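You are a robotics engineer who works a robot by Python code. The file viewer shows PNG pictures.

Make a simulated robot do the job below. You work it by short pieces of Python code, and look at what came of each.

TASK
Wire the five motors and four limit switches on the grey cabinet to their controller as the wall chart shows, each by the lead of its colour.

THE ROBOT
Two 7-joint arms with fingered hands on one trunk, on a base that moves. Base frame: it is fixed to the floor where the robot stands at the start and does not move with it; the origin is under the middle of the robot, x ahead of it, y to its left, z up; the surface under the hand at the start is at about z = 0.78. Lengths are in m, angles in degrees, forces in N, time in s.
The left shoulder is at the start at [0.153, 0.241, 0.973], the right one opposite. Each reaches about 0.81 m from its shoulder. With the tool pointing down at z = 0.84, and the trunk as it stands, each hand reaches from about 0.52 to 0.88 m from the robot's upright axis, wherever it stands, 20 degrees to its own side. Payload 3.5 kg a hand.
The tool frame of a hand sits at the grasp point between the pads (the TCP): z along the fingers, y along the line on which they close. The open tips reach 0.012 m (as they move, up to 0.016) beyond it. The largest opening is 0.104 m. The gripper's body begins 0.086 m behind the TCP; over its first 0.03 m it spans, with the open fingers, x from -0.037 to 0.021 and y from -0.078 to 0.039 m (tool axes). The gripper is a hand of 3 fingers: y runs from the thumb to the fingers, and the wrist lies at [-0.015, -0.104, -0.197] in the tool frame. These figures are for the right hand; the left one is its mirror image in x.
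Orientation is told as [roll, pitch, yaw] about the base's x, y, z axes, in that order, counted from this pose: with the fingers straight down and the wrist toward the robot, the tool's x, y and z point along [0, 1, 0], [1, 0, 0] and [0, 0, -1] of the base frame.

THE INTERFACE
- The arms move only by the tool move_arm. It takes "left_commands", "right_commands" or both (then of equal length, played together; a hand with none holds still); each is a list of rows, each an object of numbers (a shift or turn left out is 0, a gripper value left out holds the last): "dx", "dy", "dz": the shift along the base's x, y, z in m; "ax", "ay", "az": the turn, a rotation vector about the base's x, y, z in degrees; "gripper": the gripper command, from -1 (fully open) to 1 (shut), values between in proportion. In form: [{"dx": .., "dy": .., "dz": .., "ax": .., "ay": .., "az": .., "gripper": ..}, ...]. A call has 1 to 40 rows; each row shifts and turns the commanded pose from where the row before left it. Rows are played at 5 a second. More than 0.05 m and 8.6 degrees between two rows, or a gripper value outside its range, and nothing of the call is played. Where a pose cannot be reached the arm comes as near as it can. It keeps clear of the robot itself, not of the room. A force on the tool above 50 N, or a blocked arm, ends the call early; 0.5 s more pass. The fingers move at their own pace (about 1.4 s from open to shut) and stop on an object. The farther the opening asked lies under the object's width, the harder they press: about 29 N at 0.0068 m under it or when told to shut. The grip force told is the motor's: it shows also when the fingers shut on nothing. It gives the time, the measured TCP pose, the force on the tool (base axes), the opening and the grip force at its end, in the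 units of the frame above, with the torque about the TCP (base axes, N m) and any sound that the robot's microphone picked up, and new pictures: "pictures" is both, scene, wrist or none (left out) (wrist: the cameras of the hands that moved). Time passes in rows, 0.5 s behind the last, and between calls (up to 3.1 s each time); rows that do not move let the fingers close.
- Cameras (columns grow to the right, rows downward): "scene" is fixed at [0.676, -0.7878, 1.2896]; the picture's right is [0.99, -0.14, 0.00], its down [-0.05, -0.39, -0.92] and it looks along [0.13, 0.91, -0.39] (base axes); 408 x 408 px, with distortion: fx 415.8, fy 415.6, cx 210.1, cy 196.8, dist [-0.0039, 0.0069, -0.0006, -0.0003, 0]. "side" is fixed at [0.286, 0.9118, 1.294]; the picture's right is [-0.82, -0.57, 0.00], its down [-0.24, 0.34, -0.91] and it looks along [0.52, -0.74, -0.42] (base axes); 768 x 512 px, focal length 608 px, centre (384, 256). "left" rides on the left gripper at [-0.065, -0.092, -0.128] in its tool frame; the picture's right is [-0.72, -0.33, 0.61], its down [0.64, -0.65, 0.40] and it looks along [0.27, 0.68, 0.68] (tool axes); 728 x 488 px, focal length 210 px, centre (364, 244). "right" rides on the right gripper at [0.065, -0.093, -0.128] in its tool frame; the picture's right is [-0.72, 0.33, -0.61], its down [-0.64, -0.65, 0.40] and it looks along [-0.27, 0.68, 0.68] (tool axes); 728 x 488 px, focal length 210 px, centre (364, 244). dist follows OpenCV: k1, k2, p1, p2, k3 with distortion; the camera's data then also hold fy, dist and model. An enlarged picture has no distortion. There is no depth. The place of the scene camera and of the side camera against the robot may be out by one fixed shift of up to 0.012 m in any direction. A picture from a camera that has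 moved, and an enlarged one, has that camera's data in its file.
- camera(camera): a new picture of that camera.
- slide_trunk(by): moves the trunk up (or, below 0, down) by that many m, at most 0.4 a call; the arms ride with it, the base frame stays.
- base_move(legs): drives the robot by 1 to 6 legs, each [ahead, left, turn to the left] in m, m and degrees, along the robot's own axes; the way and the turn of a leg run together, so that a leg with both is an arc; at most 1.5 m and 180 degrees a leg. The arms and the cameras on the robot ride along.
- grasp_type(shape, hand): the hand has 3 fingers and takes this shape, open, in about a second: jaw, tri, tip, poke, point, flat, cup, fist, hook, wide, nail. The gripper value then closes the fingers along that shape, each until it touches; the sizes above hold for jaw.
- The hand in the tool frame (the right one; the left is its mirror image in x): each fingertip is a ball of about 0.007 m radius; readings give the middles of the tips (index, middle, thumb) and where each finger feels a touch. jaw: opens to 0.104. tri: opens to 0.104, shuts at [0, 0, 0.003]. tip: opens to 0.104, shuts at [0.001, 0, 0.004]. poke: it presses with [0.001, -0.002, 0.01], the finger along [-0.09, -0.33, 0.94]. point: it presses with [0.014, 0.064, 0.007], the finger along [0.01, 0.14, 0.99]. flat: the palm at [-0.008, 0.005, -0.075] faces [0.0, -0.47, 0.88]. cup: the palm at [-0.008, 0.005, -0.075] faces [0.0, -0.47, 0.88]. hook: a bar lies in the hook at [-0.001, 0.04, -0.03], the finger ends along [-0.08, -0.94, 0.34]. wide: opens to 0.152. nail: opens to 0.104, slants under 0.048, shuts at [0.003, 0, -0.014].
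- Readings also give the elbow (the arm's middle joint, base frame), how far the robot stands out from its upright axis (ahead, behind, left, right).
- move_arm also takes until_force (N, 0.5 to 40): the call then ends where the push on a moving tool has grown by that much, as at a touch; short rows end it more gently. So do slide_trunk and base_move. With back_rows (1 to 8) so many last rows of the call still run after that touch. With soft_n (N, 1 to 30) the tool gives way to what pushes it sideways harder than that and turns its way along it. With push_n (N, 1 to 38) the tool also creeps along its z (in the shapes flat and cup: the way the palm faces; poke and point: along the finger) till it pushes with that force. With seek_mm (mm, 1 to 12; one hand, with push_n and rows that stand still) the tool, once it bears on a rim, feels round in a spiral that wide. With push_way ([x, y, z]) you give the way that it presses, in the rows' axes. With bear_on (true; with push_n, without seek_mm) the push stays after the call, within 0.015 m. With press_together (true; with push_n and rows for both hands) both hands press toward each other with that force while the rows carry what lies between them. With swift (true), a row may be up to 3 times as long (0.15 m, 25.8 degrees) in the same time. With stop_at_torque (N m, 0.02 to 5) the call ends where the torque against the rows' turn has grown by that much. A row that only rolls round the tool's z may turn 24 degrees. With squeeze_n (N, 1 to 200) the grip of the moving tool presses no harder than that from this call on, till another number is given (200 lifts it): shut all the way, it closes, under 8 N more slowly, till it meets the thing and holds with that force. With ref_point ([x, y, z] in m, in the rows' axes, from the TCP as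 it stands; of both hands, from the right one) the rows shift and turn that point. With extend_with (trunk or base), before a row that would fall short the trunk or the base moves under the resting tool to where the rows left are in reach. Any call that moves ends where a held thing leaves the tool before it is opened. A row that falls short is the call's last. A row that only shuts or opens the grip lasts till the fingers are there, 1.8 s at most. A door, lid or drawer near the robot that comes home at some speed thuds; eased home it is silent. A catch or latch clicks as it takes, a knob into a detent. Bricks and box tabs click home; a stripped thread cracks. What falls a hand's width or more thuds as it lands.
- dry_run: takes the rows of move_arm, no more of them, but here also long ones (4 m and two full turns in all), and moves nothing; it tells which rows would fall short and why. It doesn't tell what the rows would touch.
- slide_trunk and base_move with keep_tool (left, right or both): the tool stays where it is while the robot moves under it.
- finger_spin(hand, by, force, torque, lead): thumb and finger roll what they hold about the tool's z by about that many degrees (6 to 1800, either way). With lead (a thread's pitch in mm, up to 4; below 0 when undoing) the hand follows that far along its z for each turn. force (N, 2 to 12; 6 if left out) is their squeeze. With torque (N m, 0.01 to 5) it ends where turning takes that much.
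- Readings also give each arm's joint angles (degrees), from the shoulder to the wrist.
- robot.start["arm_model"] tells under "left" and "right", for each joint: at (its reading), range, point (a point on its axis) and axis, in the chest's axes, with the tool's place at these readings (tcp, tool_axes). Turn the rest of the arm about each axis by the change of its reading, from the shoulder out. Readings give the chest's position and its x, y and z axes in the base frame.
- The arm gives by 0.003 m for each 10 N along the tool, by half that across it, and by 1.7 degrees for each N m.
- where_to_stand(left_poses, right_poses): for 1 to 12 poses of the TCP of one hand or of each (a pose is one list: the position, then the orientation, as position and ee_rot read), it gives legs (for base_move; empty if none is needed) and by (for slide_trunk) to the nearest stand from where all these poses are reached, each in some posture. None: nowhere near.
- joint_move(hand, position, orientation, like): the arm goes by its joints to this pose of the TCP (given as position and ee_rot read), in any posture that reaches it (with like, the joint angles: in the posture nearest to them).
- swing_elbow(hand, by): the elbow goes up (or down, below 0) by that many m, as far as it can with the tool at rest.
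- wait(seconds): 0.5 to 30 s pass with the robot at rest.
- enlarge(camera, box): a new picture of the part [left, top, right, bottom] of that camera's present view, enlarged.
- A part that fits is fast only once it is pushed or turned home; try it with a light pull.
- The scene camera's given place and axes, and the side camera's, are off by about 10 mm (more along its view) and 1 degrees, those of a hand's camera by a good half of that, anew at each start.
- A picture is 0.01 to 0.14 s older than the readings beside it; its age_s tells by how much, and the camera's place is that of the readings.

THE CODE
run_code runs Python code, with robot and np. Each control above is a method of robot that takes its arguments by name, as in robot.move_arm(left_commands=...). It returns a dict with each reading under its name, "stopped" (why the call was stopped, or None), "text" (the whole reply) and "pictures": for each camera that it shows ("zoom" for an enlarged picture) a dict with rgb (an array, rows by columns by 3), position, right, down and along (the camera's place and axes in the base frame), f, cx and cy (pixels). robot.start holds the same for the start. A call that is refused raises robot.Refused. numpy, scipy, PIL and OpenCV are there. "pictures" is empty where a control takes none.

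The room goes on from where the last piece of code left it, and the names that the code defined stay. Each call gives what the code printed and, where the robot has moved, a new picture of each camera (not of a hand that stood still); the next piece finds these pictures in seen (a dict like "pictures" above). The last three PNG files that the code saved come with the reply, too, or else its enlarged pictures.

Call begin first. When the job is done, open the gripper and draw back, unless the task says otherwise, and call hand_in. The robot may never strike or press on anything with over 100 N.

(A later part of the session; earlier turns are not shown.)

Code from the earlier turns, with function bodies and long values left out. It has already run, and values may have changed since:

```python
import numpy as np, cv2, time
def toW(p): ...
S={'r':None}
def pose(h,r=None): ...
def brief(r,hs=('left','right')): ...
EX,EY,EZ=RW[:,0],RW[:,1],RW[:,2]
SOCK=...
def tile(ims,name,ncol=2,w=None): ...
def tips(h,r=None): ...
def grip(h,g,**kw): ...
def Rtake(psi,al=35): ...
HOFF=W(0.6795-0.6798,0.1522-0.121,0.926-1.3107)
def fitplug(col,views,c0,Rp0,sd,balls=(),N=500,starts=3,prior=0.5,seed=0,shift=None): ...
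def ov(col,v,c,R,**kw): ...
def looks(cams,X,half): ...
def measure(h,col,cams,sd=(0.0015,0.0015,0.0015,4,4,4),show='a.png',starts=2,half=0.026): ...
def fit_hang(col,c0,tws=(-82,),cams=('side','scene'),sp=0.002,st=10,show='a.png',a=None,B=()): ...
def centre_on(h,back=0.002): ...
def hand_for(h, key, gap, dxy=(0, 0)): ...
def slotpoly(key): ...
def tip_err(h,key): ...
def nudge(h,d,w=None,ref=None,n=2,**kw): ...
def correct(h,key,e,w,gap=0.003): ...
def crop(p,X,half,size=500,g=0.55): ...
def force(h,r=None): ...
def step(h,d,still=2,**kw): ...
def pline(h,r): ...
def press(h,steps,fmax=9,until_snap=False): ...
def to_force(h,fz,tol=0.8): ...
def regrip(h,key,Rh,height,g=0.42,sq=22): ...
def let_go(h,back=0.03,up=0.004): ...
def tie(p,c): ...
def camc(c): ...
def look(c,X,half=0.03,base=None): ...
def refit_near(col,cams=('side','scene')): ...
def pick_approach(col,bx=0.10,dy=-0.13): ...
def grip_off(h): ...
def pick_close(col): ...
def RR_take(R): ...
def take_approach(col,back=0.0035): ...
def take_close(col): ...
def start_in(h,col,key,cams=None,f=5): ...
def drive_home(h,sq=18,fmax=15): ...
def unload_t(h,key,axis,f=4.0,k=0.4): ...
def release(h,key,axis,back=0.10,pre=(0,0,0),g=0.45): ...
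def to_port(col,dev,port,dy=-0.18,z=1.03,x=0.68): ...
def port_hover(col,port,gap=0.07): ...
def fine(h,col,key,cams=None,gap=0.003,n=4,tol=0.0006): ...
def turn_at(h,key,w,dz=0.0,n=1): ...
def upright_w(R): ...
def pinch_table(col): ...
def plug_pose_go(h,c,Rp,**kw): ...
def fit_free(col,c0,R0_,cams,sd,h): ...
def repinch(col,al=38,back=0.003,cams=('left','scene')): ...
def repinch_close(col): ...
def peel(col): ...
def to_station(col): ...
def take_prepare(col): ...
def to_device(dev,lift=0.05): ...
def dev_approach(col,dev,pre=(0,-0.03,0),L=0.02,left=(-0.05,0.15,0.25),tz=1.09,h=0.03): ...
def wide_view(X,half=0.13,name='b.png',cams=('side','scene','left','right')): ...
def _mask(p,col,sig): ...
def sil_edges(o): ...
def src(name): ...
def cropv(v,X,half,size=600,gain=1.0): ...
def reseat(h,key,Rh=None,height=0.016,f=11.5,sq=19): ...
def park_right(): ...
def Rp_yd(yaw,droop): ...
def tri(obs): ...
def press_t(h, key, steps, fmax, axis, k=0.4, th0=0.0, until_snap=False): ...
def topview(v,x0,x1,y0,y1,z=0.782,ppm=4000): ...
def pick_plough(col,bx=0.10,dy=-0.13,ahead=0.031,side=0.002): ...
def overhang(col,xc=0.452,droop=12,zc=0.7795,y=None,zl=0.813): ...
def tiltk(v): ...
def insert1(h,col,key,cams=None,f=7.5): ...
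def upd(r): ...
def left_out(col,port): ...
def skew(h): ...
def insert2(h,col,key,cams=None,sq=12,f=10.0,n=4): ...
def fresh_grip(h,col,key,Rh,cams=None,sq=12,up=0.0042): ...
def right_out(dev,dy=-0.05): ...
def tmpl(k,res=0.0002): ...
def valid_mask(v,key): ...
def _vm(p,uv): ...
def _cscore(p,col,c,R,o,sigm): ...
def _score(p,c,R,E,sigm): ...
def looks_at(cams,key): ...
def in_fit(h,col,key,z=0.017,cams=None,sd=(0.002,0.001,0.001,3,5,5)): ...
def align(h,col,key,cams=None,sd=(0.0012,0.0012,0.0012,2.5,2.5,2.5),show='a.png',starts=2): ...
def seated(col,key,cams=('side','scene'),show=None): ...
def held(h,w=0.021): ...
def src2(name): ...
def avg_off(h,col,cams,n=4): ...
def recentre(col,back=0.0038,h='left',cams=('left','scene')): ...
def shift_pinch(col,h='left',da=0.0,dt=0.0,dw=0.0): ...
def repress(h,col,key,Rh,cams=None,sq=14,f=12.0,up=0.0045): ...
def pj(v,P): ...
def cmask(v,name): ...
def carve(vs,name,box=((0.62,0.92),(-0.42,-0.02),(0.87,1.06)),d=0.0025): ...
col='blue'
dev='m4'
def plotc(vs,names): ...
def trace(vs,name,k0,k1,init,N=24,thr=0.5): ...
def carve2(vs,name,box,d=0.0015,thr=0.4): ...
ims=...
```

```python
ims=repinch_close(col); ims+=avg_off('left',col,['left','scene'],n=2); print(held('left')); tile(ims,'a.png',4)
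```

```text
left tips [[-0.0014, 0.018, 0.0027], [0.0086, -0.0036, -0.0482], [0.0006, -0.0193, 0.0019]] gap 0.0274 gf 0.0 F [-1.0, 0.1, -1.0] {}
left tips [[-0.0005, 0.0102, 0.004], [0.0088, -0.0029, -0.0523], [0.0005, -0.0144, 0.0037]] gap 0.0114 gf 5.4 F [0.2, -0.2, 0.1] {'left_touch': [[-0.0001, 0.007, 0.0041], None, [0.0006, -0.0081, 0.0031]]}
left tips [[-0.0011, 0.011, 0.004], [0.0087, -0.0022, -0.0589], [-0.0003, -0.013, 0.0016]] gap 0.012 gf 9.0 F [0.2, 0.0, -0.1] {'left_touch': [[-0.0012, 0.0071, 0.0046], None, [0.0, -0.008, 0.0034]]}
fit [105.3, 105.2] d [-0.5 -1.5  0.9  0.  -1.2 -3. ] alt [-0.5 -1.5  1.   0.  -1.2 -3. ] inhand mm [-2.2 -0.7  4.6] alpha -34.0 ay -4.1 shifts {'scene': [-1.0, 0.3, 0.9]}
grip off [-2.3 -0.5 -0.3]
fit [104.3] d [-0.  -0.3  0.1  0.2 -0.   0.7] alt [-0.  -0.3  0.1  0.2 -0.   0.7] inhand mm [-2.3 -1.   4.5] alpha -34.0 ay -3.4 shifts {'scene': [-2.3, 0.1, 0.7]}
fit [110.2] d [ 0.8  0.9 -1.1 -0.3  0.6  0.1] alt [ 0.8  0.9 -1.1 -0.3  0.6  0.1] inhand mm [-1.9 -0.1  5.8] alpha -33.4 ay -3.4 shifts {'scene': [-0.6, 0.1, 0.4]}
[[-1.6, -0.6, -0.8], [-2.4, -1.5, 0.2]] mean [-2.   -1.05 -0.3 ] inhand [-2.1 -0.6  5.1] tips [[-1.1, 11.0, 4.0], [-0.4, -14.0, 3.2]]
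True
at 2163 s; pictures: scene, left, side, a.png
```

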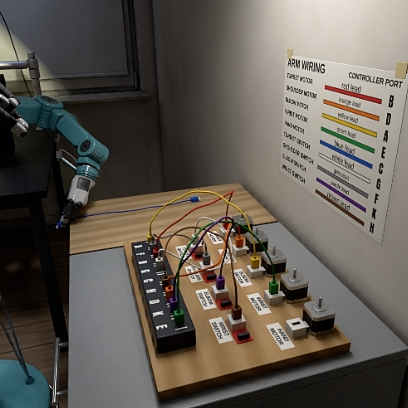

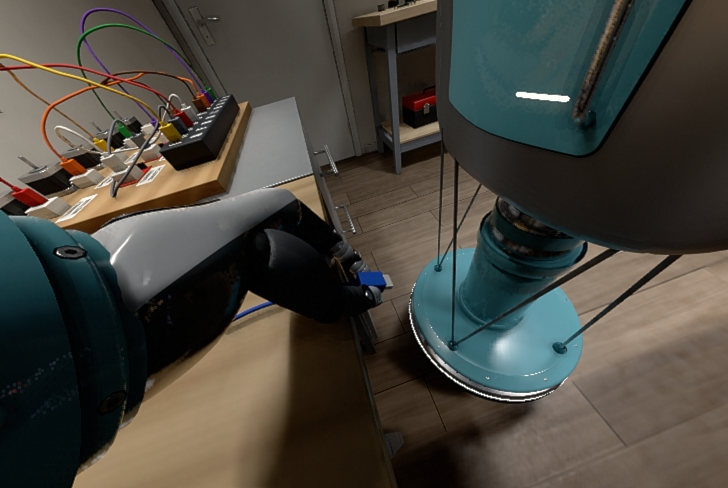

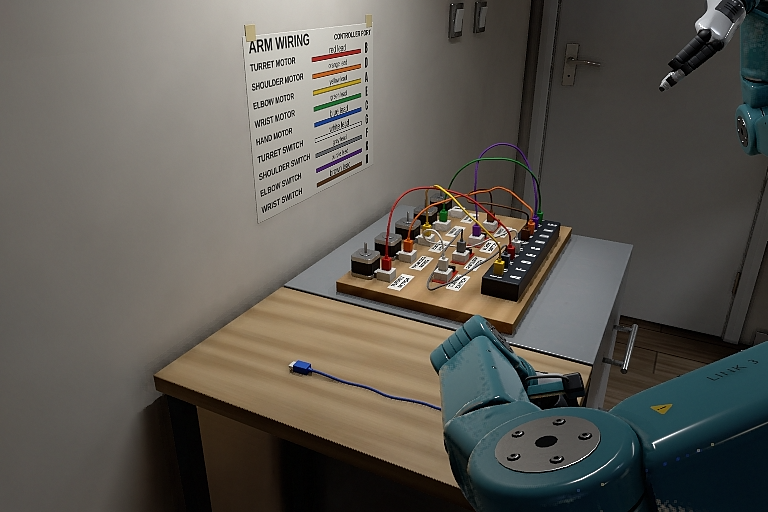

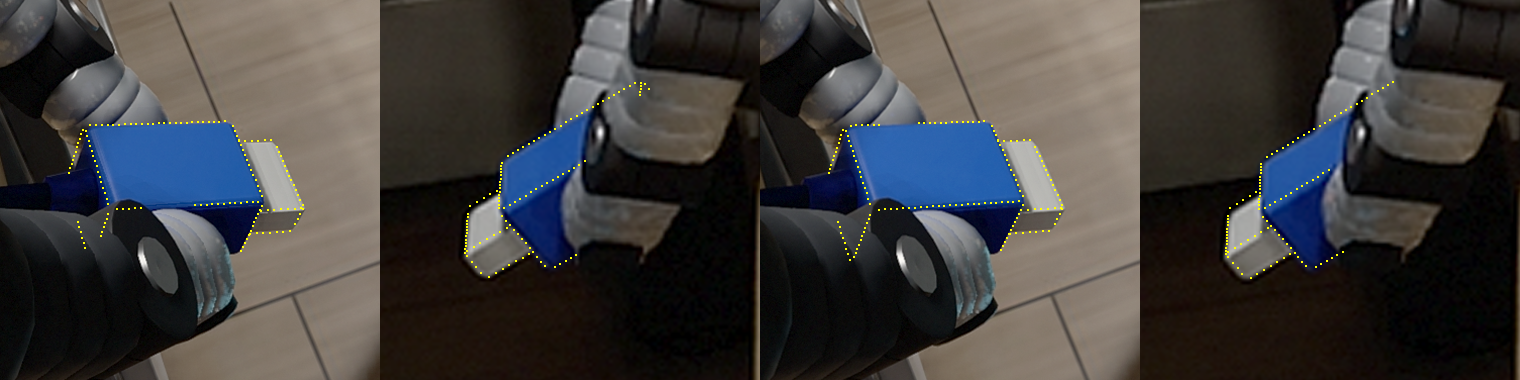

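```python
peel(col); print(held('left'))
if held('left'):
    ims=to_station(col); upd(robot.wait(seconds=2)); ims=fit_hang(col,pose('left')[0]+HOFF,(-85,-70,-45,0,60),sp=0.004,st=14,show=None); tile(ims,'a.png',3)
```

```text
left W [0.6891 0.2247 1.3079] rpyW [-90.    0.1   0. ] F [-0.4, 0.1, -1.1] gap 0.011 gf 9.4 q [142.3, 52.3, -103.1, 100.7, 133.8, -14.1, 73.3] elbW [0.39 0.6  1.22]
chest [0.1573, 0.1711, 1.1657] None
True
base [0.1106 0.1724 0.1   ] None
left W [0.6954 0.0451 1.3844] rpyW [-90.   -0.4   0. ] F [0.2, -0.1, -0.3] gap 0.0102 gf 9.5 q [110.6, 14.4, -66.5, 79.2, 65.1, -31.3, 117.6] elbW [0.48 0.46 1.24]
hang [0.6988 0.0831 1.0046] twist -70.9 axis [ 0.015 -0.02  -1.   ] [(163, -71), (81, 4), (79, 4)] {'side': [-0.0, -0.1, 0.2], 'scene': [-0.0, -0.0, -0.1]}
hang [0.6986 0.0826 1.0046] twist -71.0 axis [ 0.01  -0.021 -1.   ] [(164, -71), (164, -71), (163, -71), (95, 20), (79, 57)] {'side': [0.0, -0.1, 0.2], 'scene': [-0.0, -0.0, -0.1]}
at 2194 s; pictures: scene, right, left, side, a.png
```

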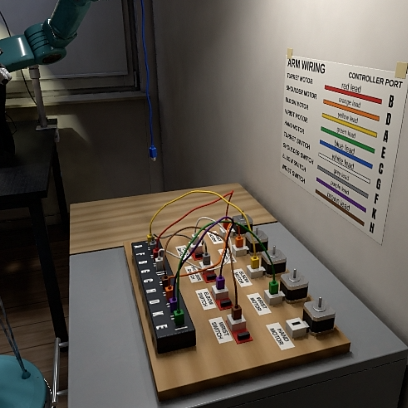

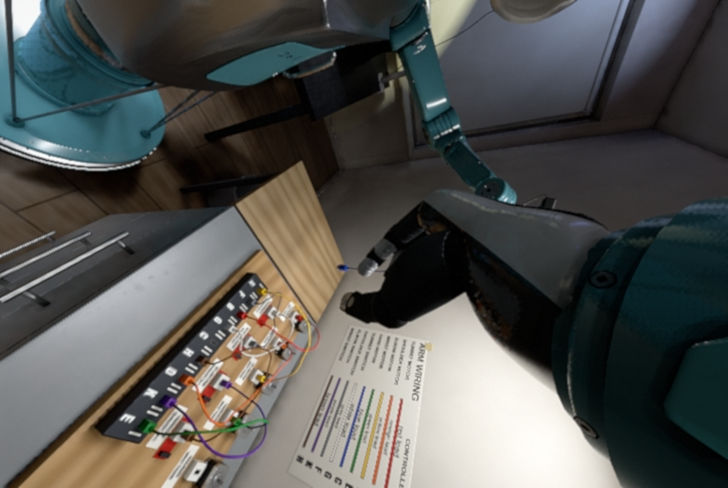

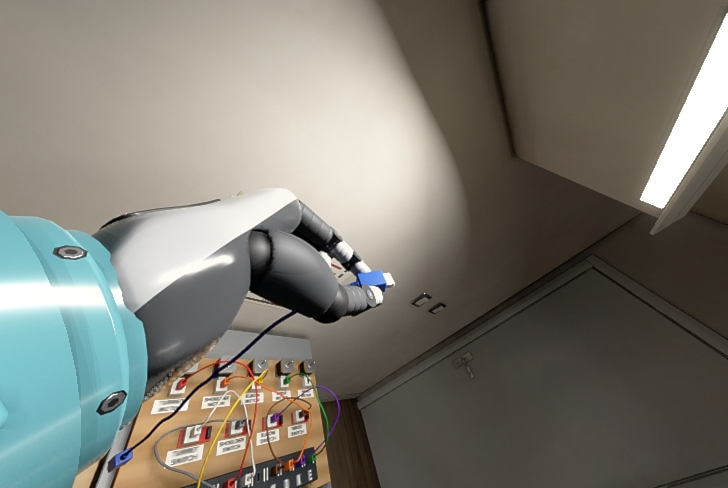

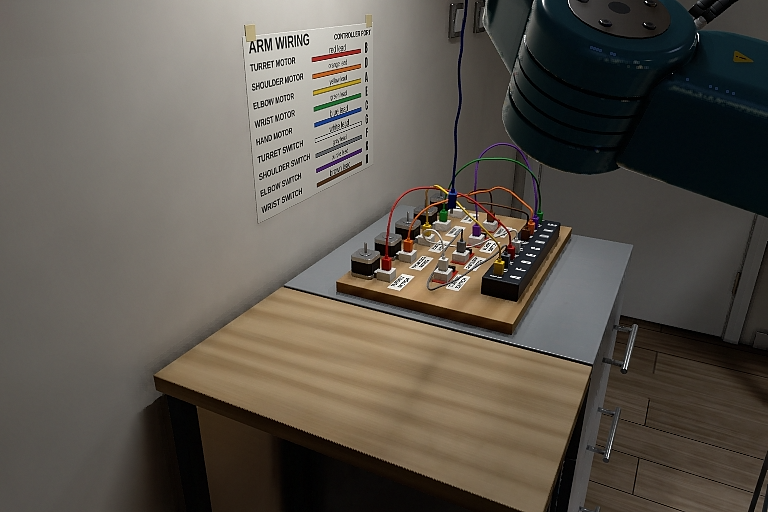

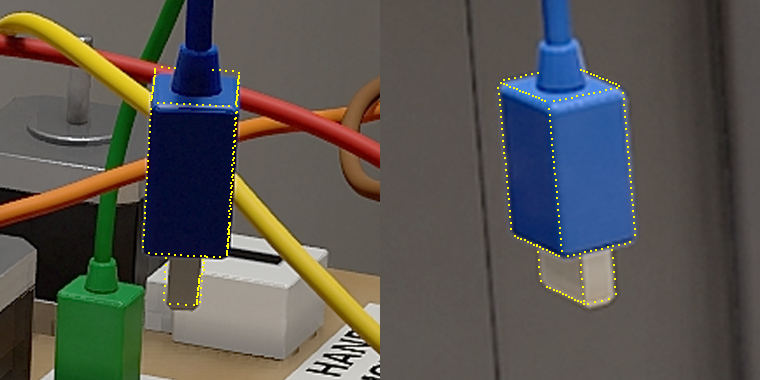

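```python
take_prepare(col); ims=take_approach(col,back=0.004); tile(ims,'a.png',3)
```

```text
psi -71
right tips [[-0.0004, 0.0251, 0.0042], [-0.0097, -0.004, -0.0465], [-0.0006, -0.0263, 0.0031]] gap 0.0363 gf 0.1 F [0.4, 0.1, 0.1] {'left_touch': [[-0.0012, 0.0067, 0.0037], None, [-0.0006, -0.0069, 0.0031]]}
right W [0.5877 0.1298 1.0185] rpyW [-36.3   0.1  18.7] F [-0.4, -0.4, -1.2] gap 0.037 gf 0.0 q [107.5, 8.0, -93.0, 110.7, 53.0, -110.4, 64.4] elbW [ 0.49 -0.08  1.2 ]
right W [0.699  0.085  1.0131] rpyW [-36.3  -0.6  19.3] F [0.3, 0.5, -0.4] gap 0.037 gf 0.0 q [108.1, 14.5, -98.7, 94.1, 48.4, -90.9, 49.6] elbW [ 0.48 -0.12  1.21]
hang [0.6989 0.078  1.0044] twist -70.7 axis [ 0.004 -0.002 -1.   ] [(228, -71)] {'side': [-0.6, -0.1, -0.5], 'scene': [-1.6, 0.4, 0.6], 'right': [0.0, 0.0, 0.0]}
  e (a,w,t) mm [2.3 4.3 1.9]
hang [0.698  0.0775 1.0032] twist -70.8 axis [ 0.004 -0.001 -1.   ] [(228, -71)] {'side': [0.4, -0.0, 0.4], 'scene': [-0.8, 0.7, 1.9], 'right': [0.0, 0.0, 0.0]}
  e (a,w,t) mm [-0.   1.4  1.3]
hang [0.6984 0.0765 1.0035] twist -70.8 axis [ 0.002 -0.001 -1.   ] [(227, -71)] {'side': [0.3, 0.2, -0.2], 'scene': [-1.3, 0.7, 1.8], 'right': [0.0, 0.0, 0.0]}
  e (a,w,t) mm [0.4 1.1 0.4]
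at 2213 s; pictures: scene, right, side, a.png
```

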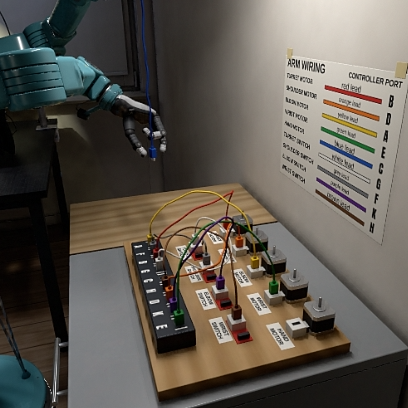

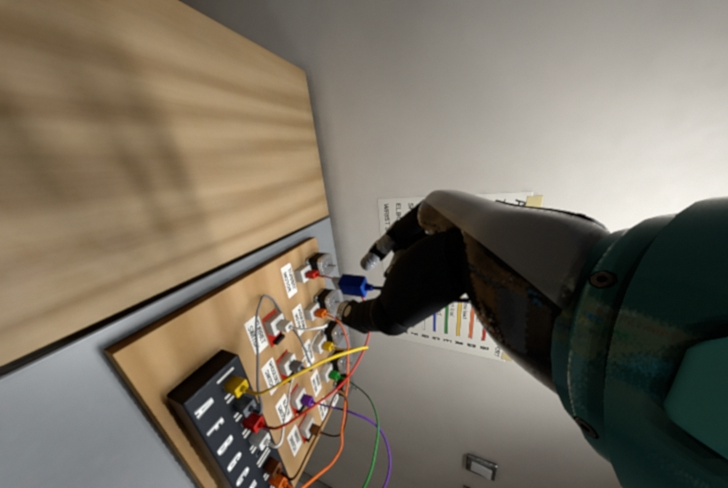

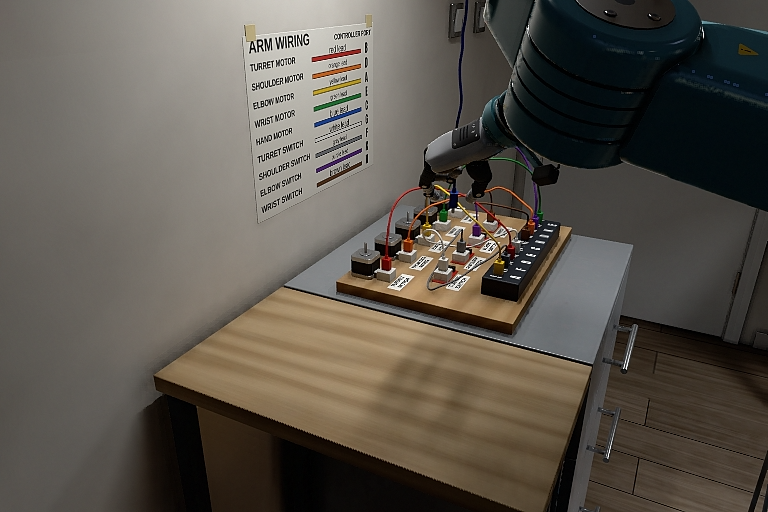

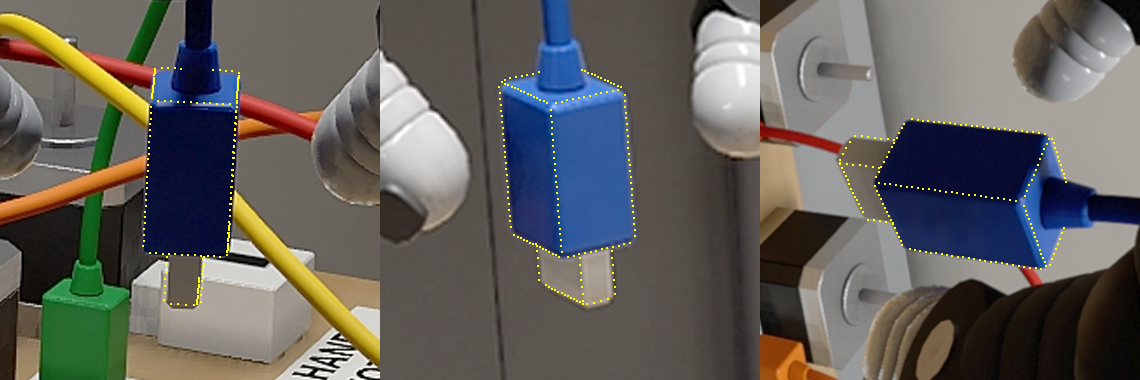

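```python
ims=take_close(col); tile(ims,'a.png',3); print(held('left'),held('right'))
```

```text
right tips [[0.0009, 0.0201, 0.0036], [-0.0097, -0.004, -0.0465], [-0.0003, -0.0218, 0.0033]] gap 0.0268 gf 0.0 F [-0.7, -0.1, 0.4] {'left_touch': [[-0.0001, 0.0055, 0.0033], None, [0.0001, -0.0081, 0.0034]]}
right tips [[0.001, 0.0097, 0.0038], [-0.0086, -0.0026, -0.0521], [0.0, -0.0128, 0.003]] gap 0.0072 gf 4.9 F [0.2, 0.3, -0.2] {'left_touch': [[-0.0011, 0.0056, 0.0046], None, [-0.0002, -0.009, 0.0026]], 'right_touch': [[0.0013, 0.0054, 0.0042], None, [-0.0001, -0.0074, 0.0022]]}
right tips [[0.001, 0.0097, 0.0038], [-0.0091, -0.0022, -0.0583], [0.0, -0.0128, 0.003]] gap 0.0066 gf 9.5 F [-0.2, -0.3, 0.0] {'left_touch': [[-0.0011, 0.0065, 0.004], None, [-0.0001, -0.0099, 0.0029]], 'right_touch': [[0.0009, 0.0046, 0.0042], None, [-0.0005, -0.007, 0.0028]]}
fit [189.6, 189.6] d [-0.6 -0.6  0.2 -0.7 -2.5  3.6] alt [-0.6 -0.6  0.2 -0.8 -2.4  3.7] inhand mm [ 1.4 -1.2  7. ] alpha 32.6 ay -3.0 shifts {'side': [0.9, 0.5, -0.4], 'scene': [-0.6, 0.5, 1.3]}
grip off [-3.5 -1.2  0.5]
True True
at 2217 s; pictures: scene, right, side, a.png
```

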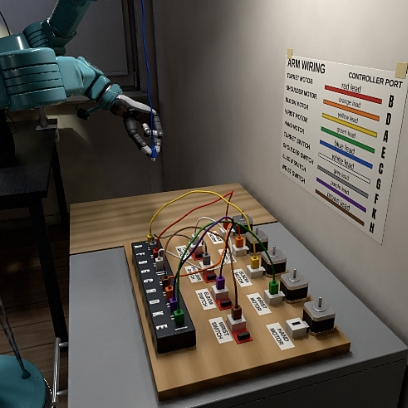

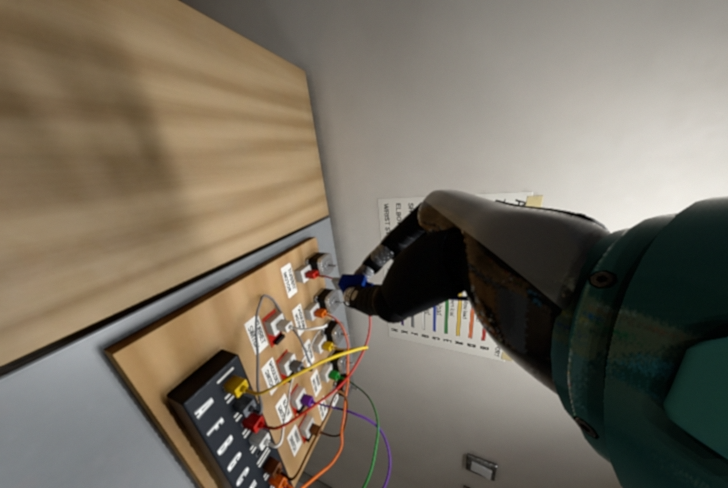

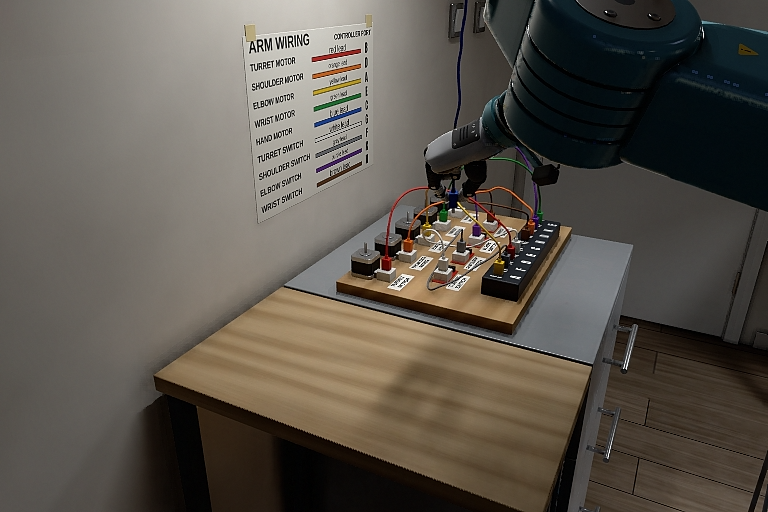

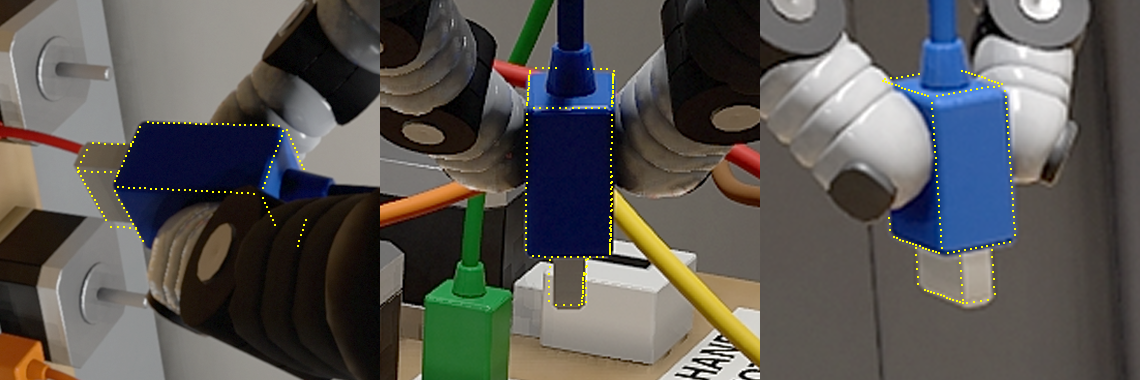

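```python
to_device(dev,lift=0.105); print(held('left'),held('right'))
r=dev_approach(col,dev,pre=(0.003,-0.02,0),L=0,left=(-0.025,0.11,0.275),h=0.035); print(r['stopped'])
nudge('left',EZ*0.015-EX*0.005,n=3); r=upd(robot.swing_elbow(hand='left',by=0.2)); brief(r); print(held('left'))
```

```text
base [ 0.1334 -0.2795 -0.4   ] None
left W [ 0.7548 -0.2593  1.3372] rpyW [-75.2   0.1  -0.5] F [-0.4, 0.2, 0.3] gap 0.0089 gf 9.2 q [108.7, 32.4, -64.2, 78.7, 97.1, -43.8, 77.1] elbW [0.47 0.1  1.23]
right W [ 0.8055 -0.3746  1.1157] rpyW [-32.6  -3.   88.6] F [-0.6, -0.4, -0.2] gap 0.0077 gf 8.4 q [105.9, 27.6, -78.1, 67.7, 103.0, -57.5, -60.8] elbW [ 0.49 -0.64  1.21]
True True
left W [ 0.8254 -0.2613  1.1273] rpyW [-70.3   0.1  -0.3] F [-0.5, 0.6, 0.3] gap 0.0101 gf 9.6 q [83.3, 16.1, -28.8, 76.7, 68.3, -60.9, 61.6] elbW [0.53 0.03 1.  ]
right W [ 0.8515 -0.3907  0.8895] rpyW [-32.2  -3.3  89.2] F [-0.4, 0.0, 0.3] gap 0.0056 gf 8.6 q [77.6, 19.1, -40.7, 65.3, 72.0, -66.6, -73.5] elbW [ 0.51 -0.6   0.98]
  OFF right [ 0.0018  0.     -0.0037] 0.5
left W [ 0.8254 -0.2619  1.0974] rpyW [-70.4   0.2   0.2] F [-0.4, 0.2, -0.9] gap 0.0101 gf 9.0 q [78.8, 16.8, -29.0, 79.2, 67.2, -58.6, 60.9] elbW [0.52 0.03 0.98]
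right W [ 0.8453 -0.372   0.8586] rpyW [-32.5  -2.8  89.2] F [0.3, -0.3, 0.3] gap 0.0056 gf 9.1 q [74.5, 17.3, -42.3, 65.8, 69.3, -63.1, -72.9] elbW [ 0.5  -0.6   0.96]
None
left W [ 0.8207 -0.2616  1.1098] rpyW [-69.9   0.    0.1] F [0.4, 0.5, 0.5] gap 0.0102 gf 8.3 q [128.2, 32.3, -114.6, 80.2, 153.6, -12.3, 34.4] elbW [0.49 0.1  1.19]
right W [ 0.8467 -0.3722  0.8589] rpyW [-32.5  -2.7  89.2] F [-0.6, -0.4, -0.6] gap 0.0056 gf 8.9 q [74.2, 16.9, -41.1, 65.8, 68.4, -63.7, -73.1] elbW [ 0.51 -0.59  0.96]
True
at 2242 s; pictures: scene, right, left, side
```

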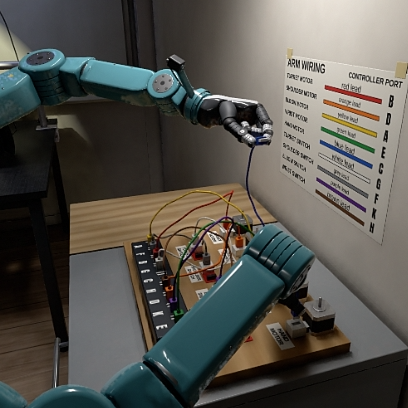

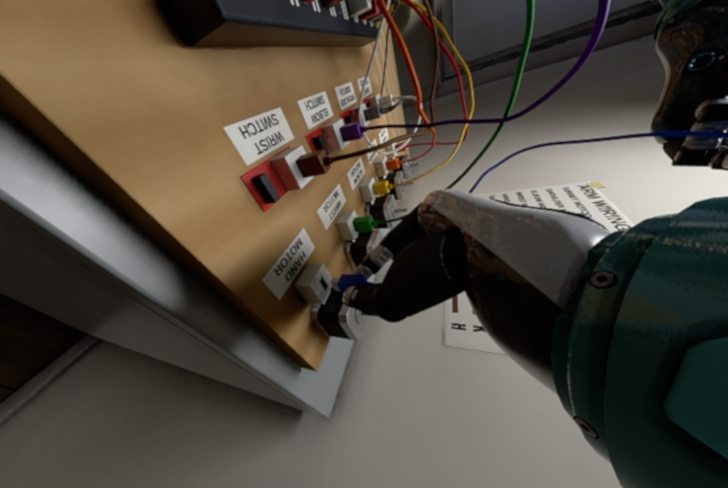

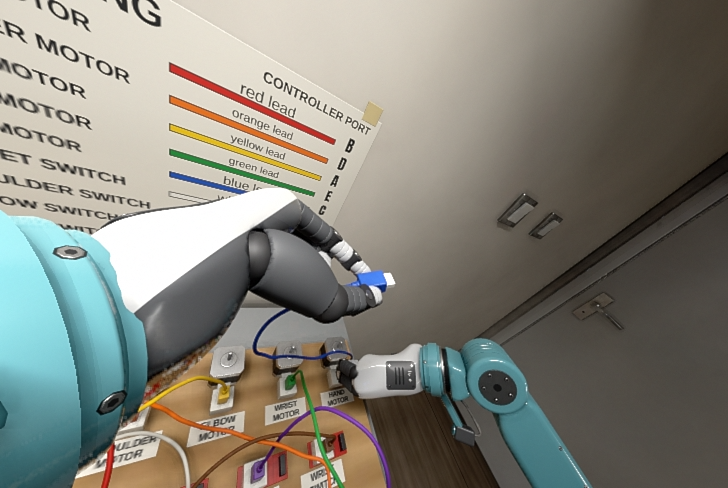

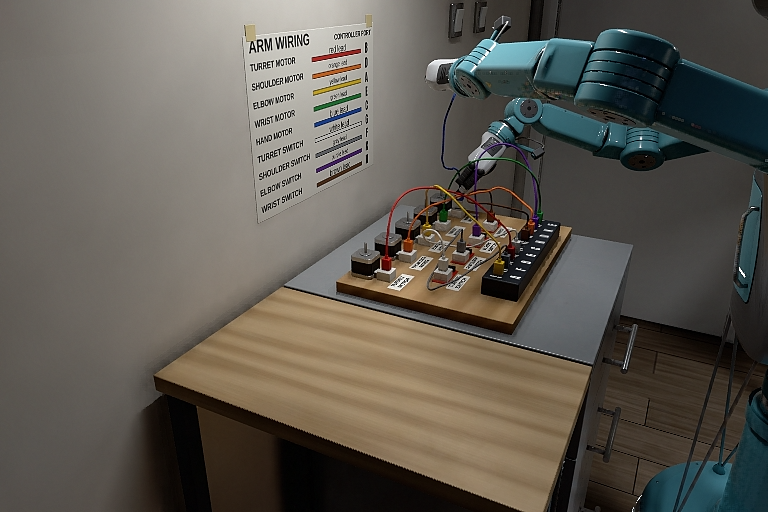

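```python
ims=fine('right',col,dev); tile(ims,'a.png',3); brief(S['r'],['right'])
```

```text
align [95.7, 95.6] {'right': (0.92, [-1.1, 0.9, -0.5])} tip err mm [-2.08 -1.55 11.83] rot fix [ 3.1 -2.4 -0. ] inhand [ 2.8 -0.5  7.1]
align [95.5, 94.6] {'right': (0.87, [-0.9, 1.6, 0.6])} tip err mm [0.01 0.03 3.56] rot fix [ 0.3 -0.  -1.3] inhand [2.3 0.7 6.7]
right W [ 0.8474 -0.3727  0.8498] rpyW [-34.2  -5.   89.3] F [0.8, -0.2, 0.9] gap 0.0056 gf 9.4 q [71.6, 17.4, -39.8, 66.6, 69.4, -60.7, -75.4] elbW [ 0.5  -0.59  0.95]
at 2244 s; pictures: scene, right, side, a.png
```

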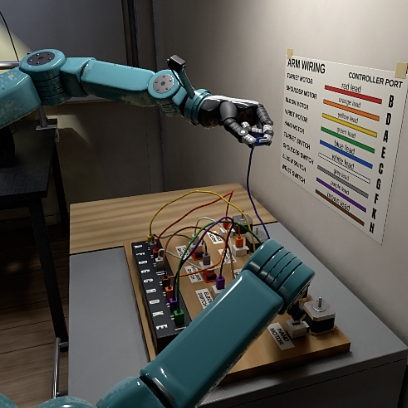

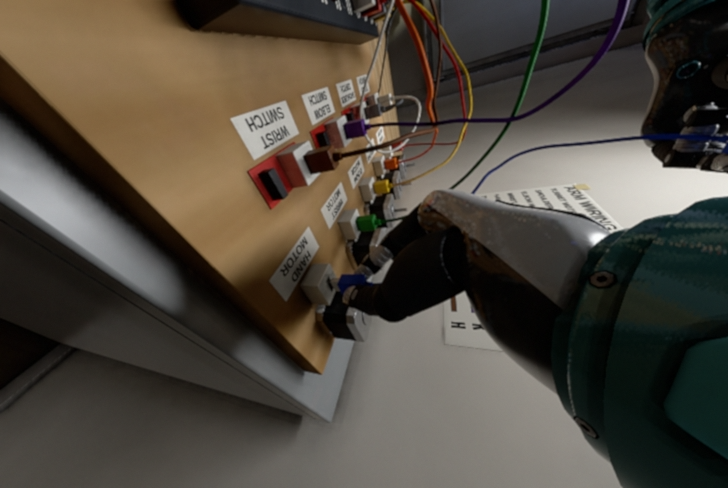

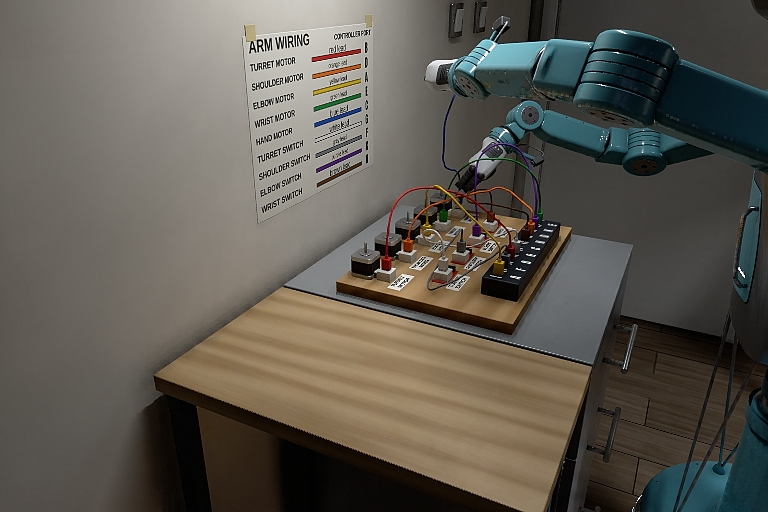

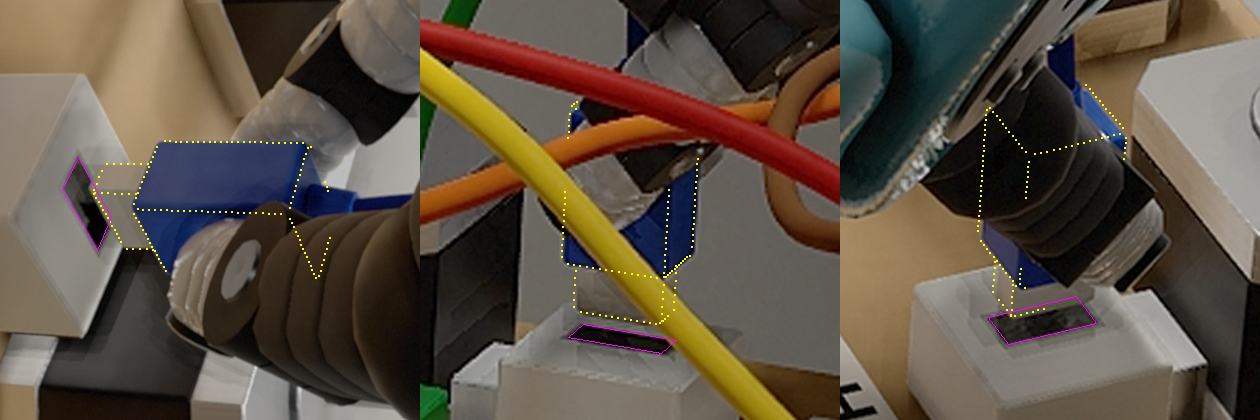

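```python
e=insert1('right',col,dev); print(e,S['heard']); tile(S['ims'],'a.png',3)
```

```text
z 0.8469 F [ 0.4  0.2 -0.4] gf 9.0 gap 0.0056  
  z 0.8456 F [0.2 0.4 1.9] gf 9.2 gap 0.0057  
  z 0.846 F [0.3 0.9 2.7] gf 9.1 gap 0.0057  
  z 0.845 F [0.2 0.6 4.4] gf 9.1 gap 0.0057  
  z 0.8448 F [ 0.4 -0.   4.2] gf 9.3 gap 0.0057  
  z 0.844 F [ 0.4 -0.3  6.8] gf 9.4 gap 0.0049  
  z 0.8425 F [ 0.2 -1.1  8. ] gf 9.3 gap 0.0049  
tip now mm [-0.3  1.3 -2.8] centre [-0.   0.1 16.1] axis [-0.017  0.059 -0.998] twist 2.3 [74, 74] {}
upright [-3.4 -0.9  0. ]
  z 0.8422 F [-0.3 -0.7  8.4] gf 8.7 gap 0.0049  
  z 0.8422 F [-0.1 -0.1  8.2] gf 9.1 gap 0.0049  
  z 0.8432 F [0.6 0.1 8. ] gf 8.8 gap 0.0049  
tip now mm [ 0.9  1.1 -3.3] centre [-0.6  0.2 15.5] axis [ 0.076  0.051 -0.996] twist -1.1 [80, 80] {}
[ 0.8818  1.1407 -3.3109] []
at 2251 s; pictures: scene, right, side, a.png
```

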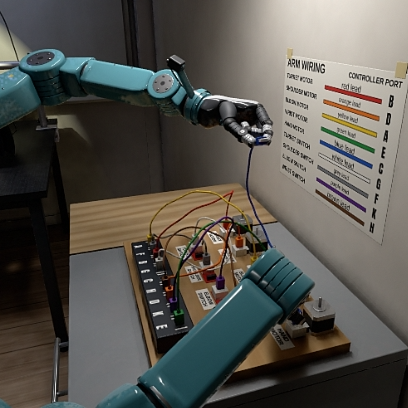

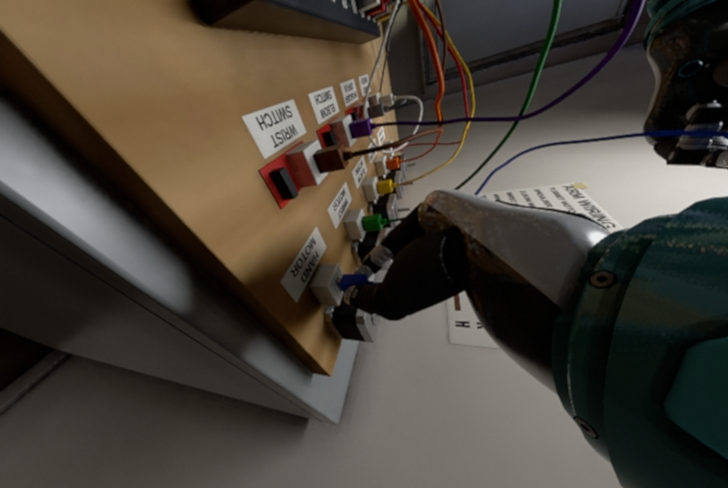

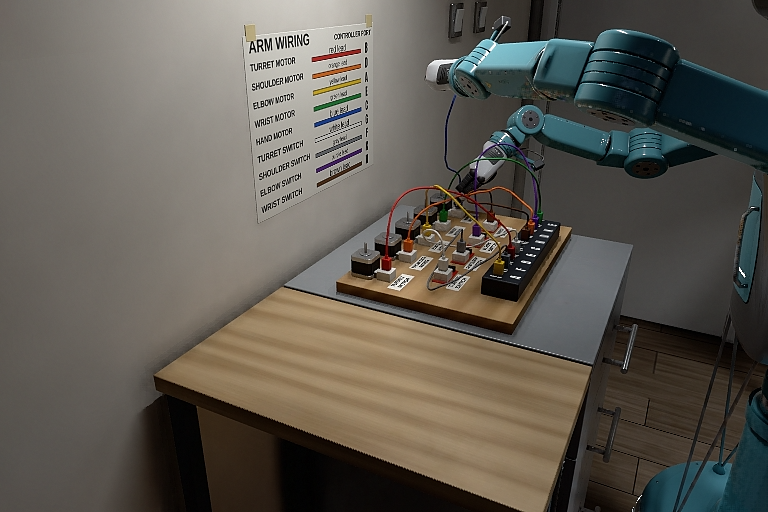

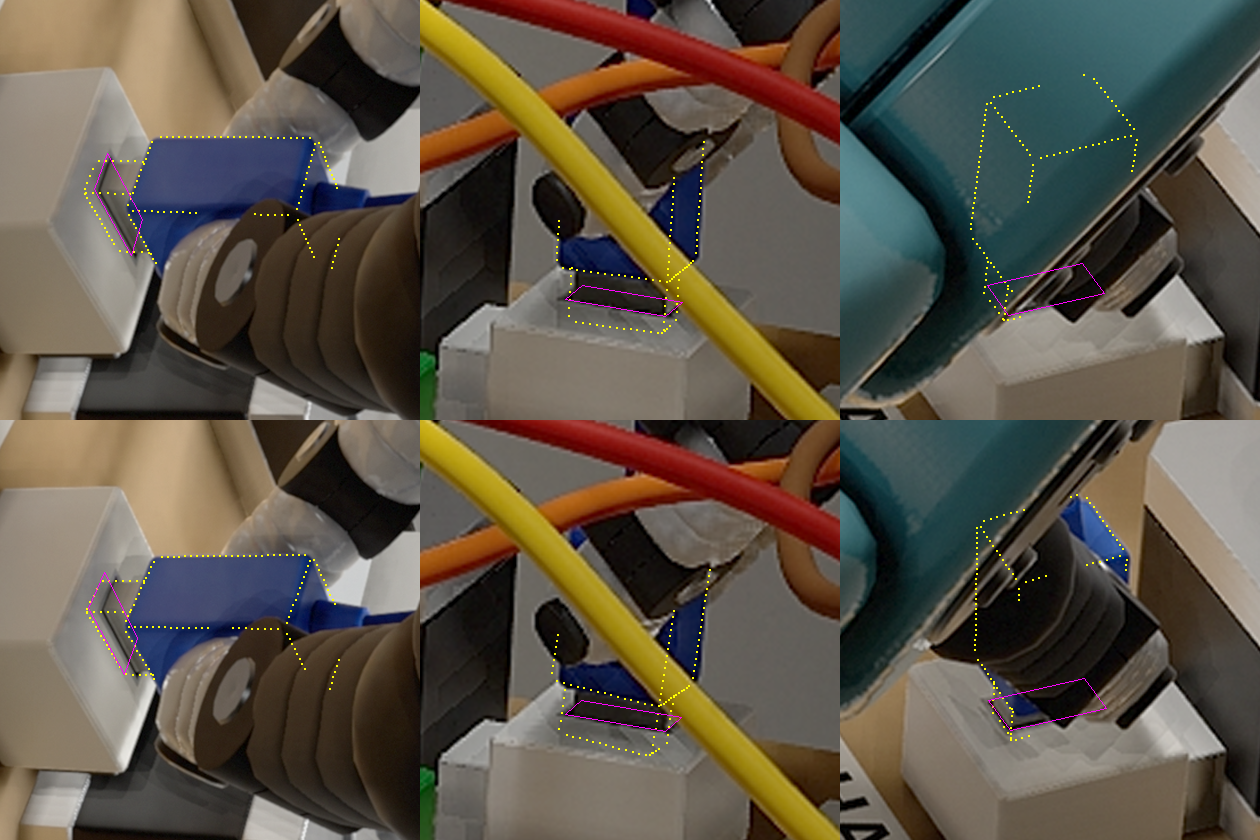

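```python
src2('turn_at'); src2('skew')
def rock_in(h,key,sq=12,f=10.0,n=2,amp=2.0):
    axis,k,th0=S['ins']; n0=len(S.setdefault('allheard',[]))
    def heard(): return bool(S['heard']) or len(S['allheard'])>n0
    grip(h,1,squeeze_n=sq)
    for i in range(n):
        if heard(): break
        press_t(h,key,[0.0012]*6,f,axis,k=k,th0=th0,until_snap=True)
        if heard() or S['odd'] or skew(h)>0.005: break
        for ww in (EX*amp,-EX*2*amp,EX*amp+EY*amp,-EY*2*amp,EY*amp):
            turn_at(h,key,ww,-0.0004 if force(h)[2]<f-0.7 else 0,1)
            if heard(): break
        print('tips',np.round(toW(tips(h)[[0,2]]-SOCK[key])*1e3,1).tolist())
    S['ok']=heard(); print('heard',S['ok'],'odd',S['odd'],'skew',round(skew(h),4))
    if S['ok']: S['heard'].append('snap'); press_t(h,key,[0.0012]*5,10.3,axis,k=k,th0=th0)
rock_in('right',dev,n=2)
e,c,R=in_fit('right',col,dev,z=0.0115 if S['ok'] else 0.015,sd=(0.002,0.001,0.001,3,3,3)); tile(S['ims'],'a.png',3)
```

```text
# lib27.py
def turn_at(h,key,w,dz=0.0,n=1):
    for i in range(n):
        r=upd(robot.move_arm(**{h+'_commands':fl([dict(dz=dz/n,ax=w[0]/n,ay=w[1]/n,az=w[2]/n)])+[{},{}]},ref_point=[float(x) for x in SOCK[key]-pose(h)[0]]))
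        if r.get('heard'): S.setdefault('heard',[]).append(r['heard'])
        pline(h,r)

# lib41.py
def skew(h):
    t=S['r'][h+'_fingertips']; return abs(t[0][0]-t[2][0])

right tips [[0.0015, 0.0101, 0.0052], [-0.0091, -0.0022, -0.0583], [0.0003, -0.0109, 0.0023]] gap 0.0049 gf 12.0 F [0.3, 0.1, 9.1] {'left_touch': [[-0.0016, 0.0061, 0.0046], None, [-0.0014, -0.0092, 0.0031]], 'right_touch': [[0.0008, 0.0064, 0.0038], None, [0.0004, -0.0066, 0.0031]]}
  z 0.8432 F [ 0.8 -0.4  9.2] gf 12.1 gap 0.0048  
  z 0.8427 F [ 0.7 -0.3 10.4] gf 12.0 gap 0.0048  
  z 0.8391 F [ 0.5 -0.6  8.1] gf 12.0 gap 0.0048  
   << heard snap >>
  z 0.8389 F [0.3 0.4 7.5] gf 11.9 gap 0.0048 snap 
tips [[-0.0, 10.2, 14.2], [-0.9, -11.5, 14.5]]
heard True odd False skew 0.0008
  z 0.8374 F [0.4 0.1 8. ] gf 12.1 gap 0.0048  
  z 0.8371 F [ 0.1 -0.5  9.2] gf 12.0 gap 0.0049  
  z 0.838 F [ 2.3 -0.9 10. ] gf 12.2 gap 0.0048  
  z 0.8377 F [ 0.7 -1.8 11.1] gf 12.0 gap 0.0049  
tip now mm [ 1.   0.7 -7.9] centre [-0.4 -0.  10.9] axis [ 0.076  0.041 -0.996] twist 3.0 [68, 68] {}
at 2257 s; pictures: scene, right, side, a.png
```

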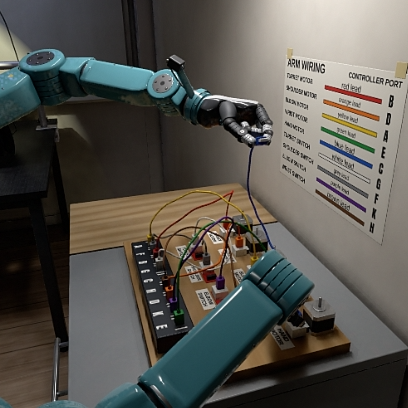

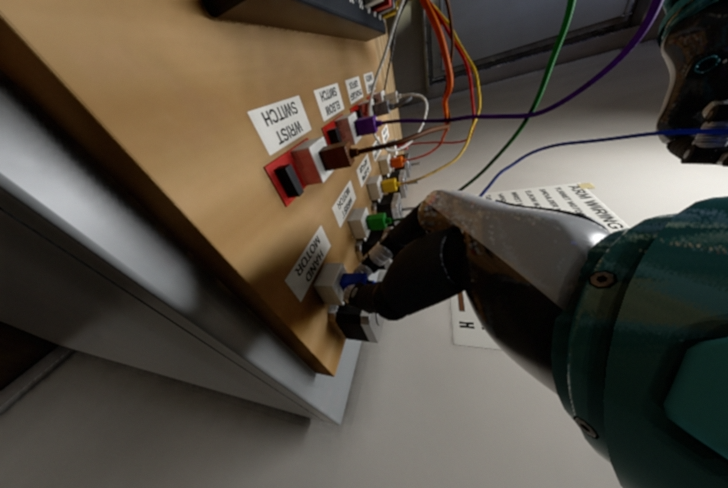

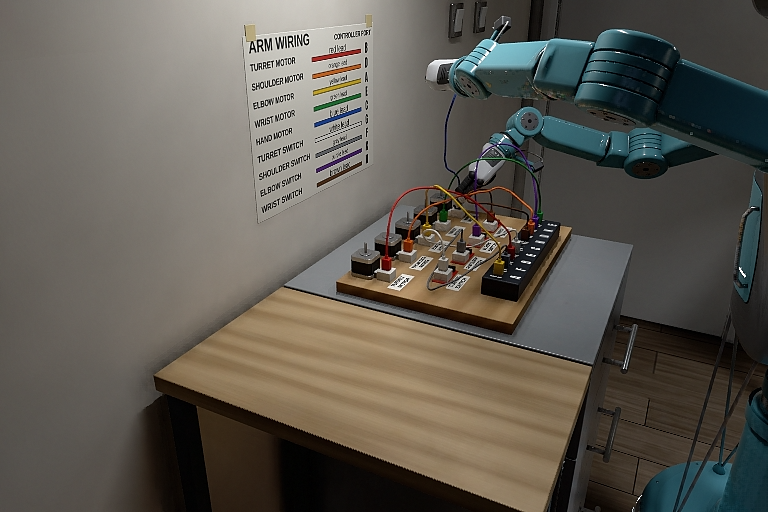

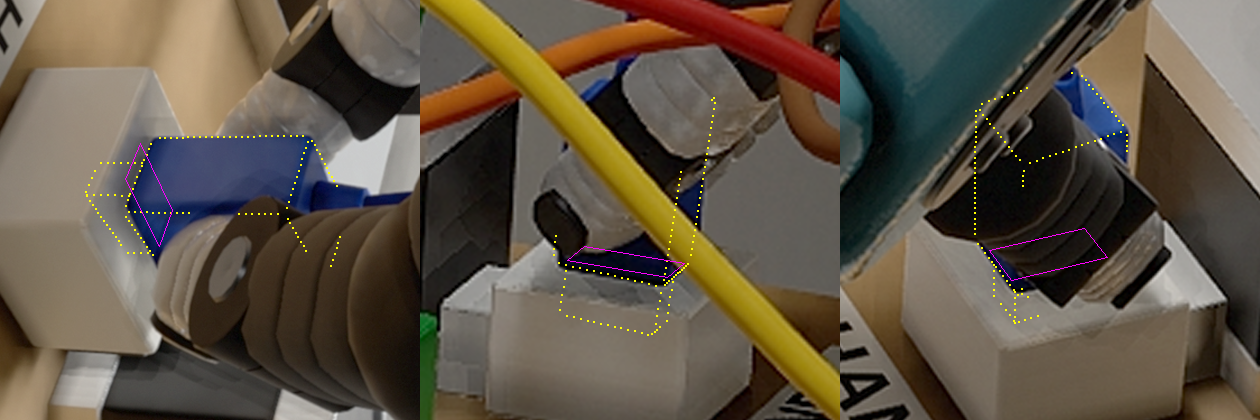

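```python
r=right_out(dev); print(r['stopped']); ims=seated(col,dev,cams=('side','scene','right')); tile(ims,'a.png',3)
```

```text
z 0.8374 F [ 0.6 -0.8  7.4] gf 12.1 gap 0.0049  
  z 0.8377 F [ 0.9 -1.   3.7] gf 11.8 gap 0.0048  
  z 0.8377 F [2.1 0.5 2.8] gf 12.2 gap 0.0049  
right tips [[0.0006, 0.0185, 0.0038], [-0.0091, -0.0044, -0.0486], [-0.0004, -0.0183, 0.0033]] gap 0.0226 gf 0.1 F [0.0, 0.4, -1.5] {'left_touch': [[-0.0018, 0.0053, 0.004], None, [-0.0008, -0.009, 0.0033]]}
right W [ 0.8374 -0.4308  0.9961] rpyW [-34.8  -1.6  89.4] F [0.3, 0.3, -0.3] gap 0.0227 gf 0.1 q [85.5, 23.5, -35.8, 71.7, 73.0, -78.2, -69.1] elbW [ 0.52 -0.63  1.02]
None
seat blue m4 centre-socket mm [-0.46  0.23 11.04] proud 0.14 rot [-0.3  3.   1.5] score 165
at 2271 s; pictures: scene, right, side, a.png
```

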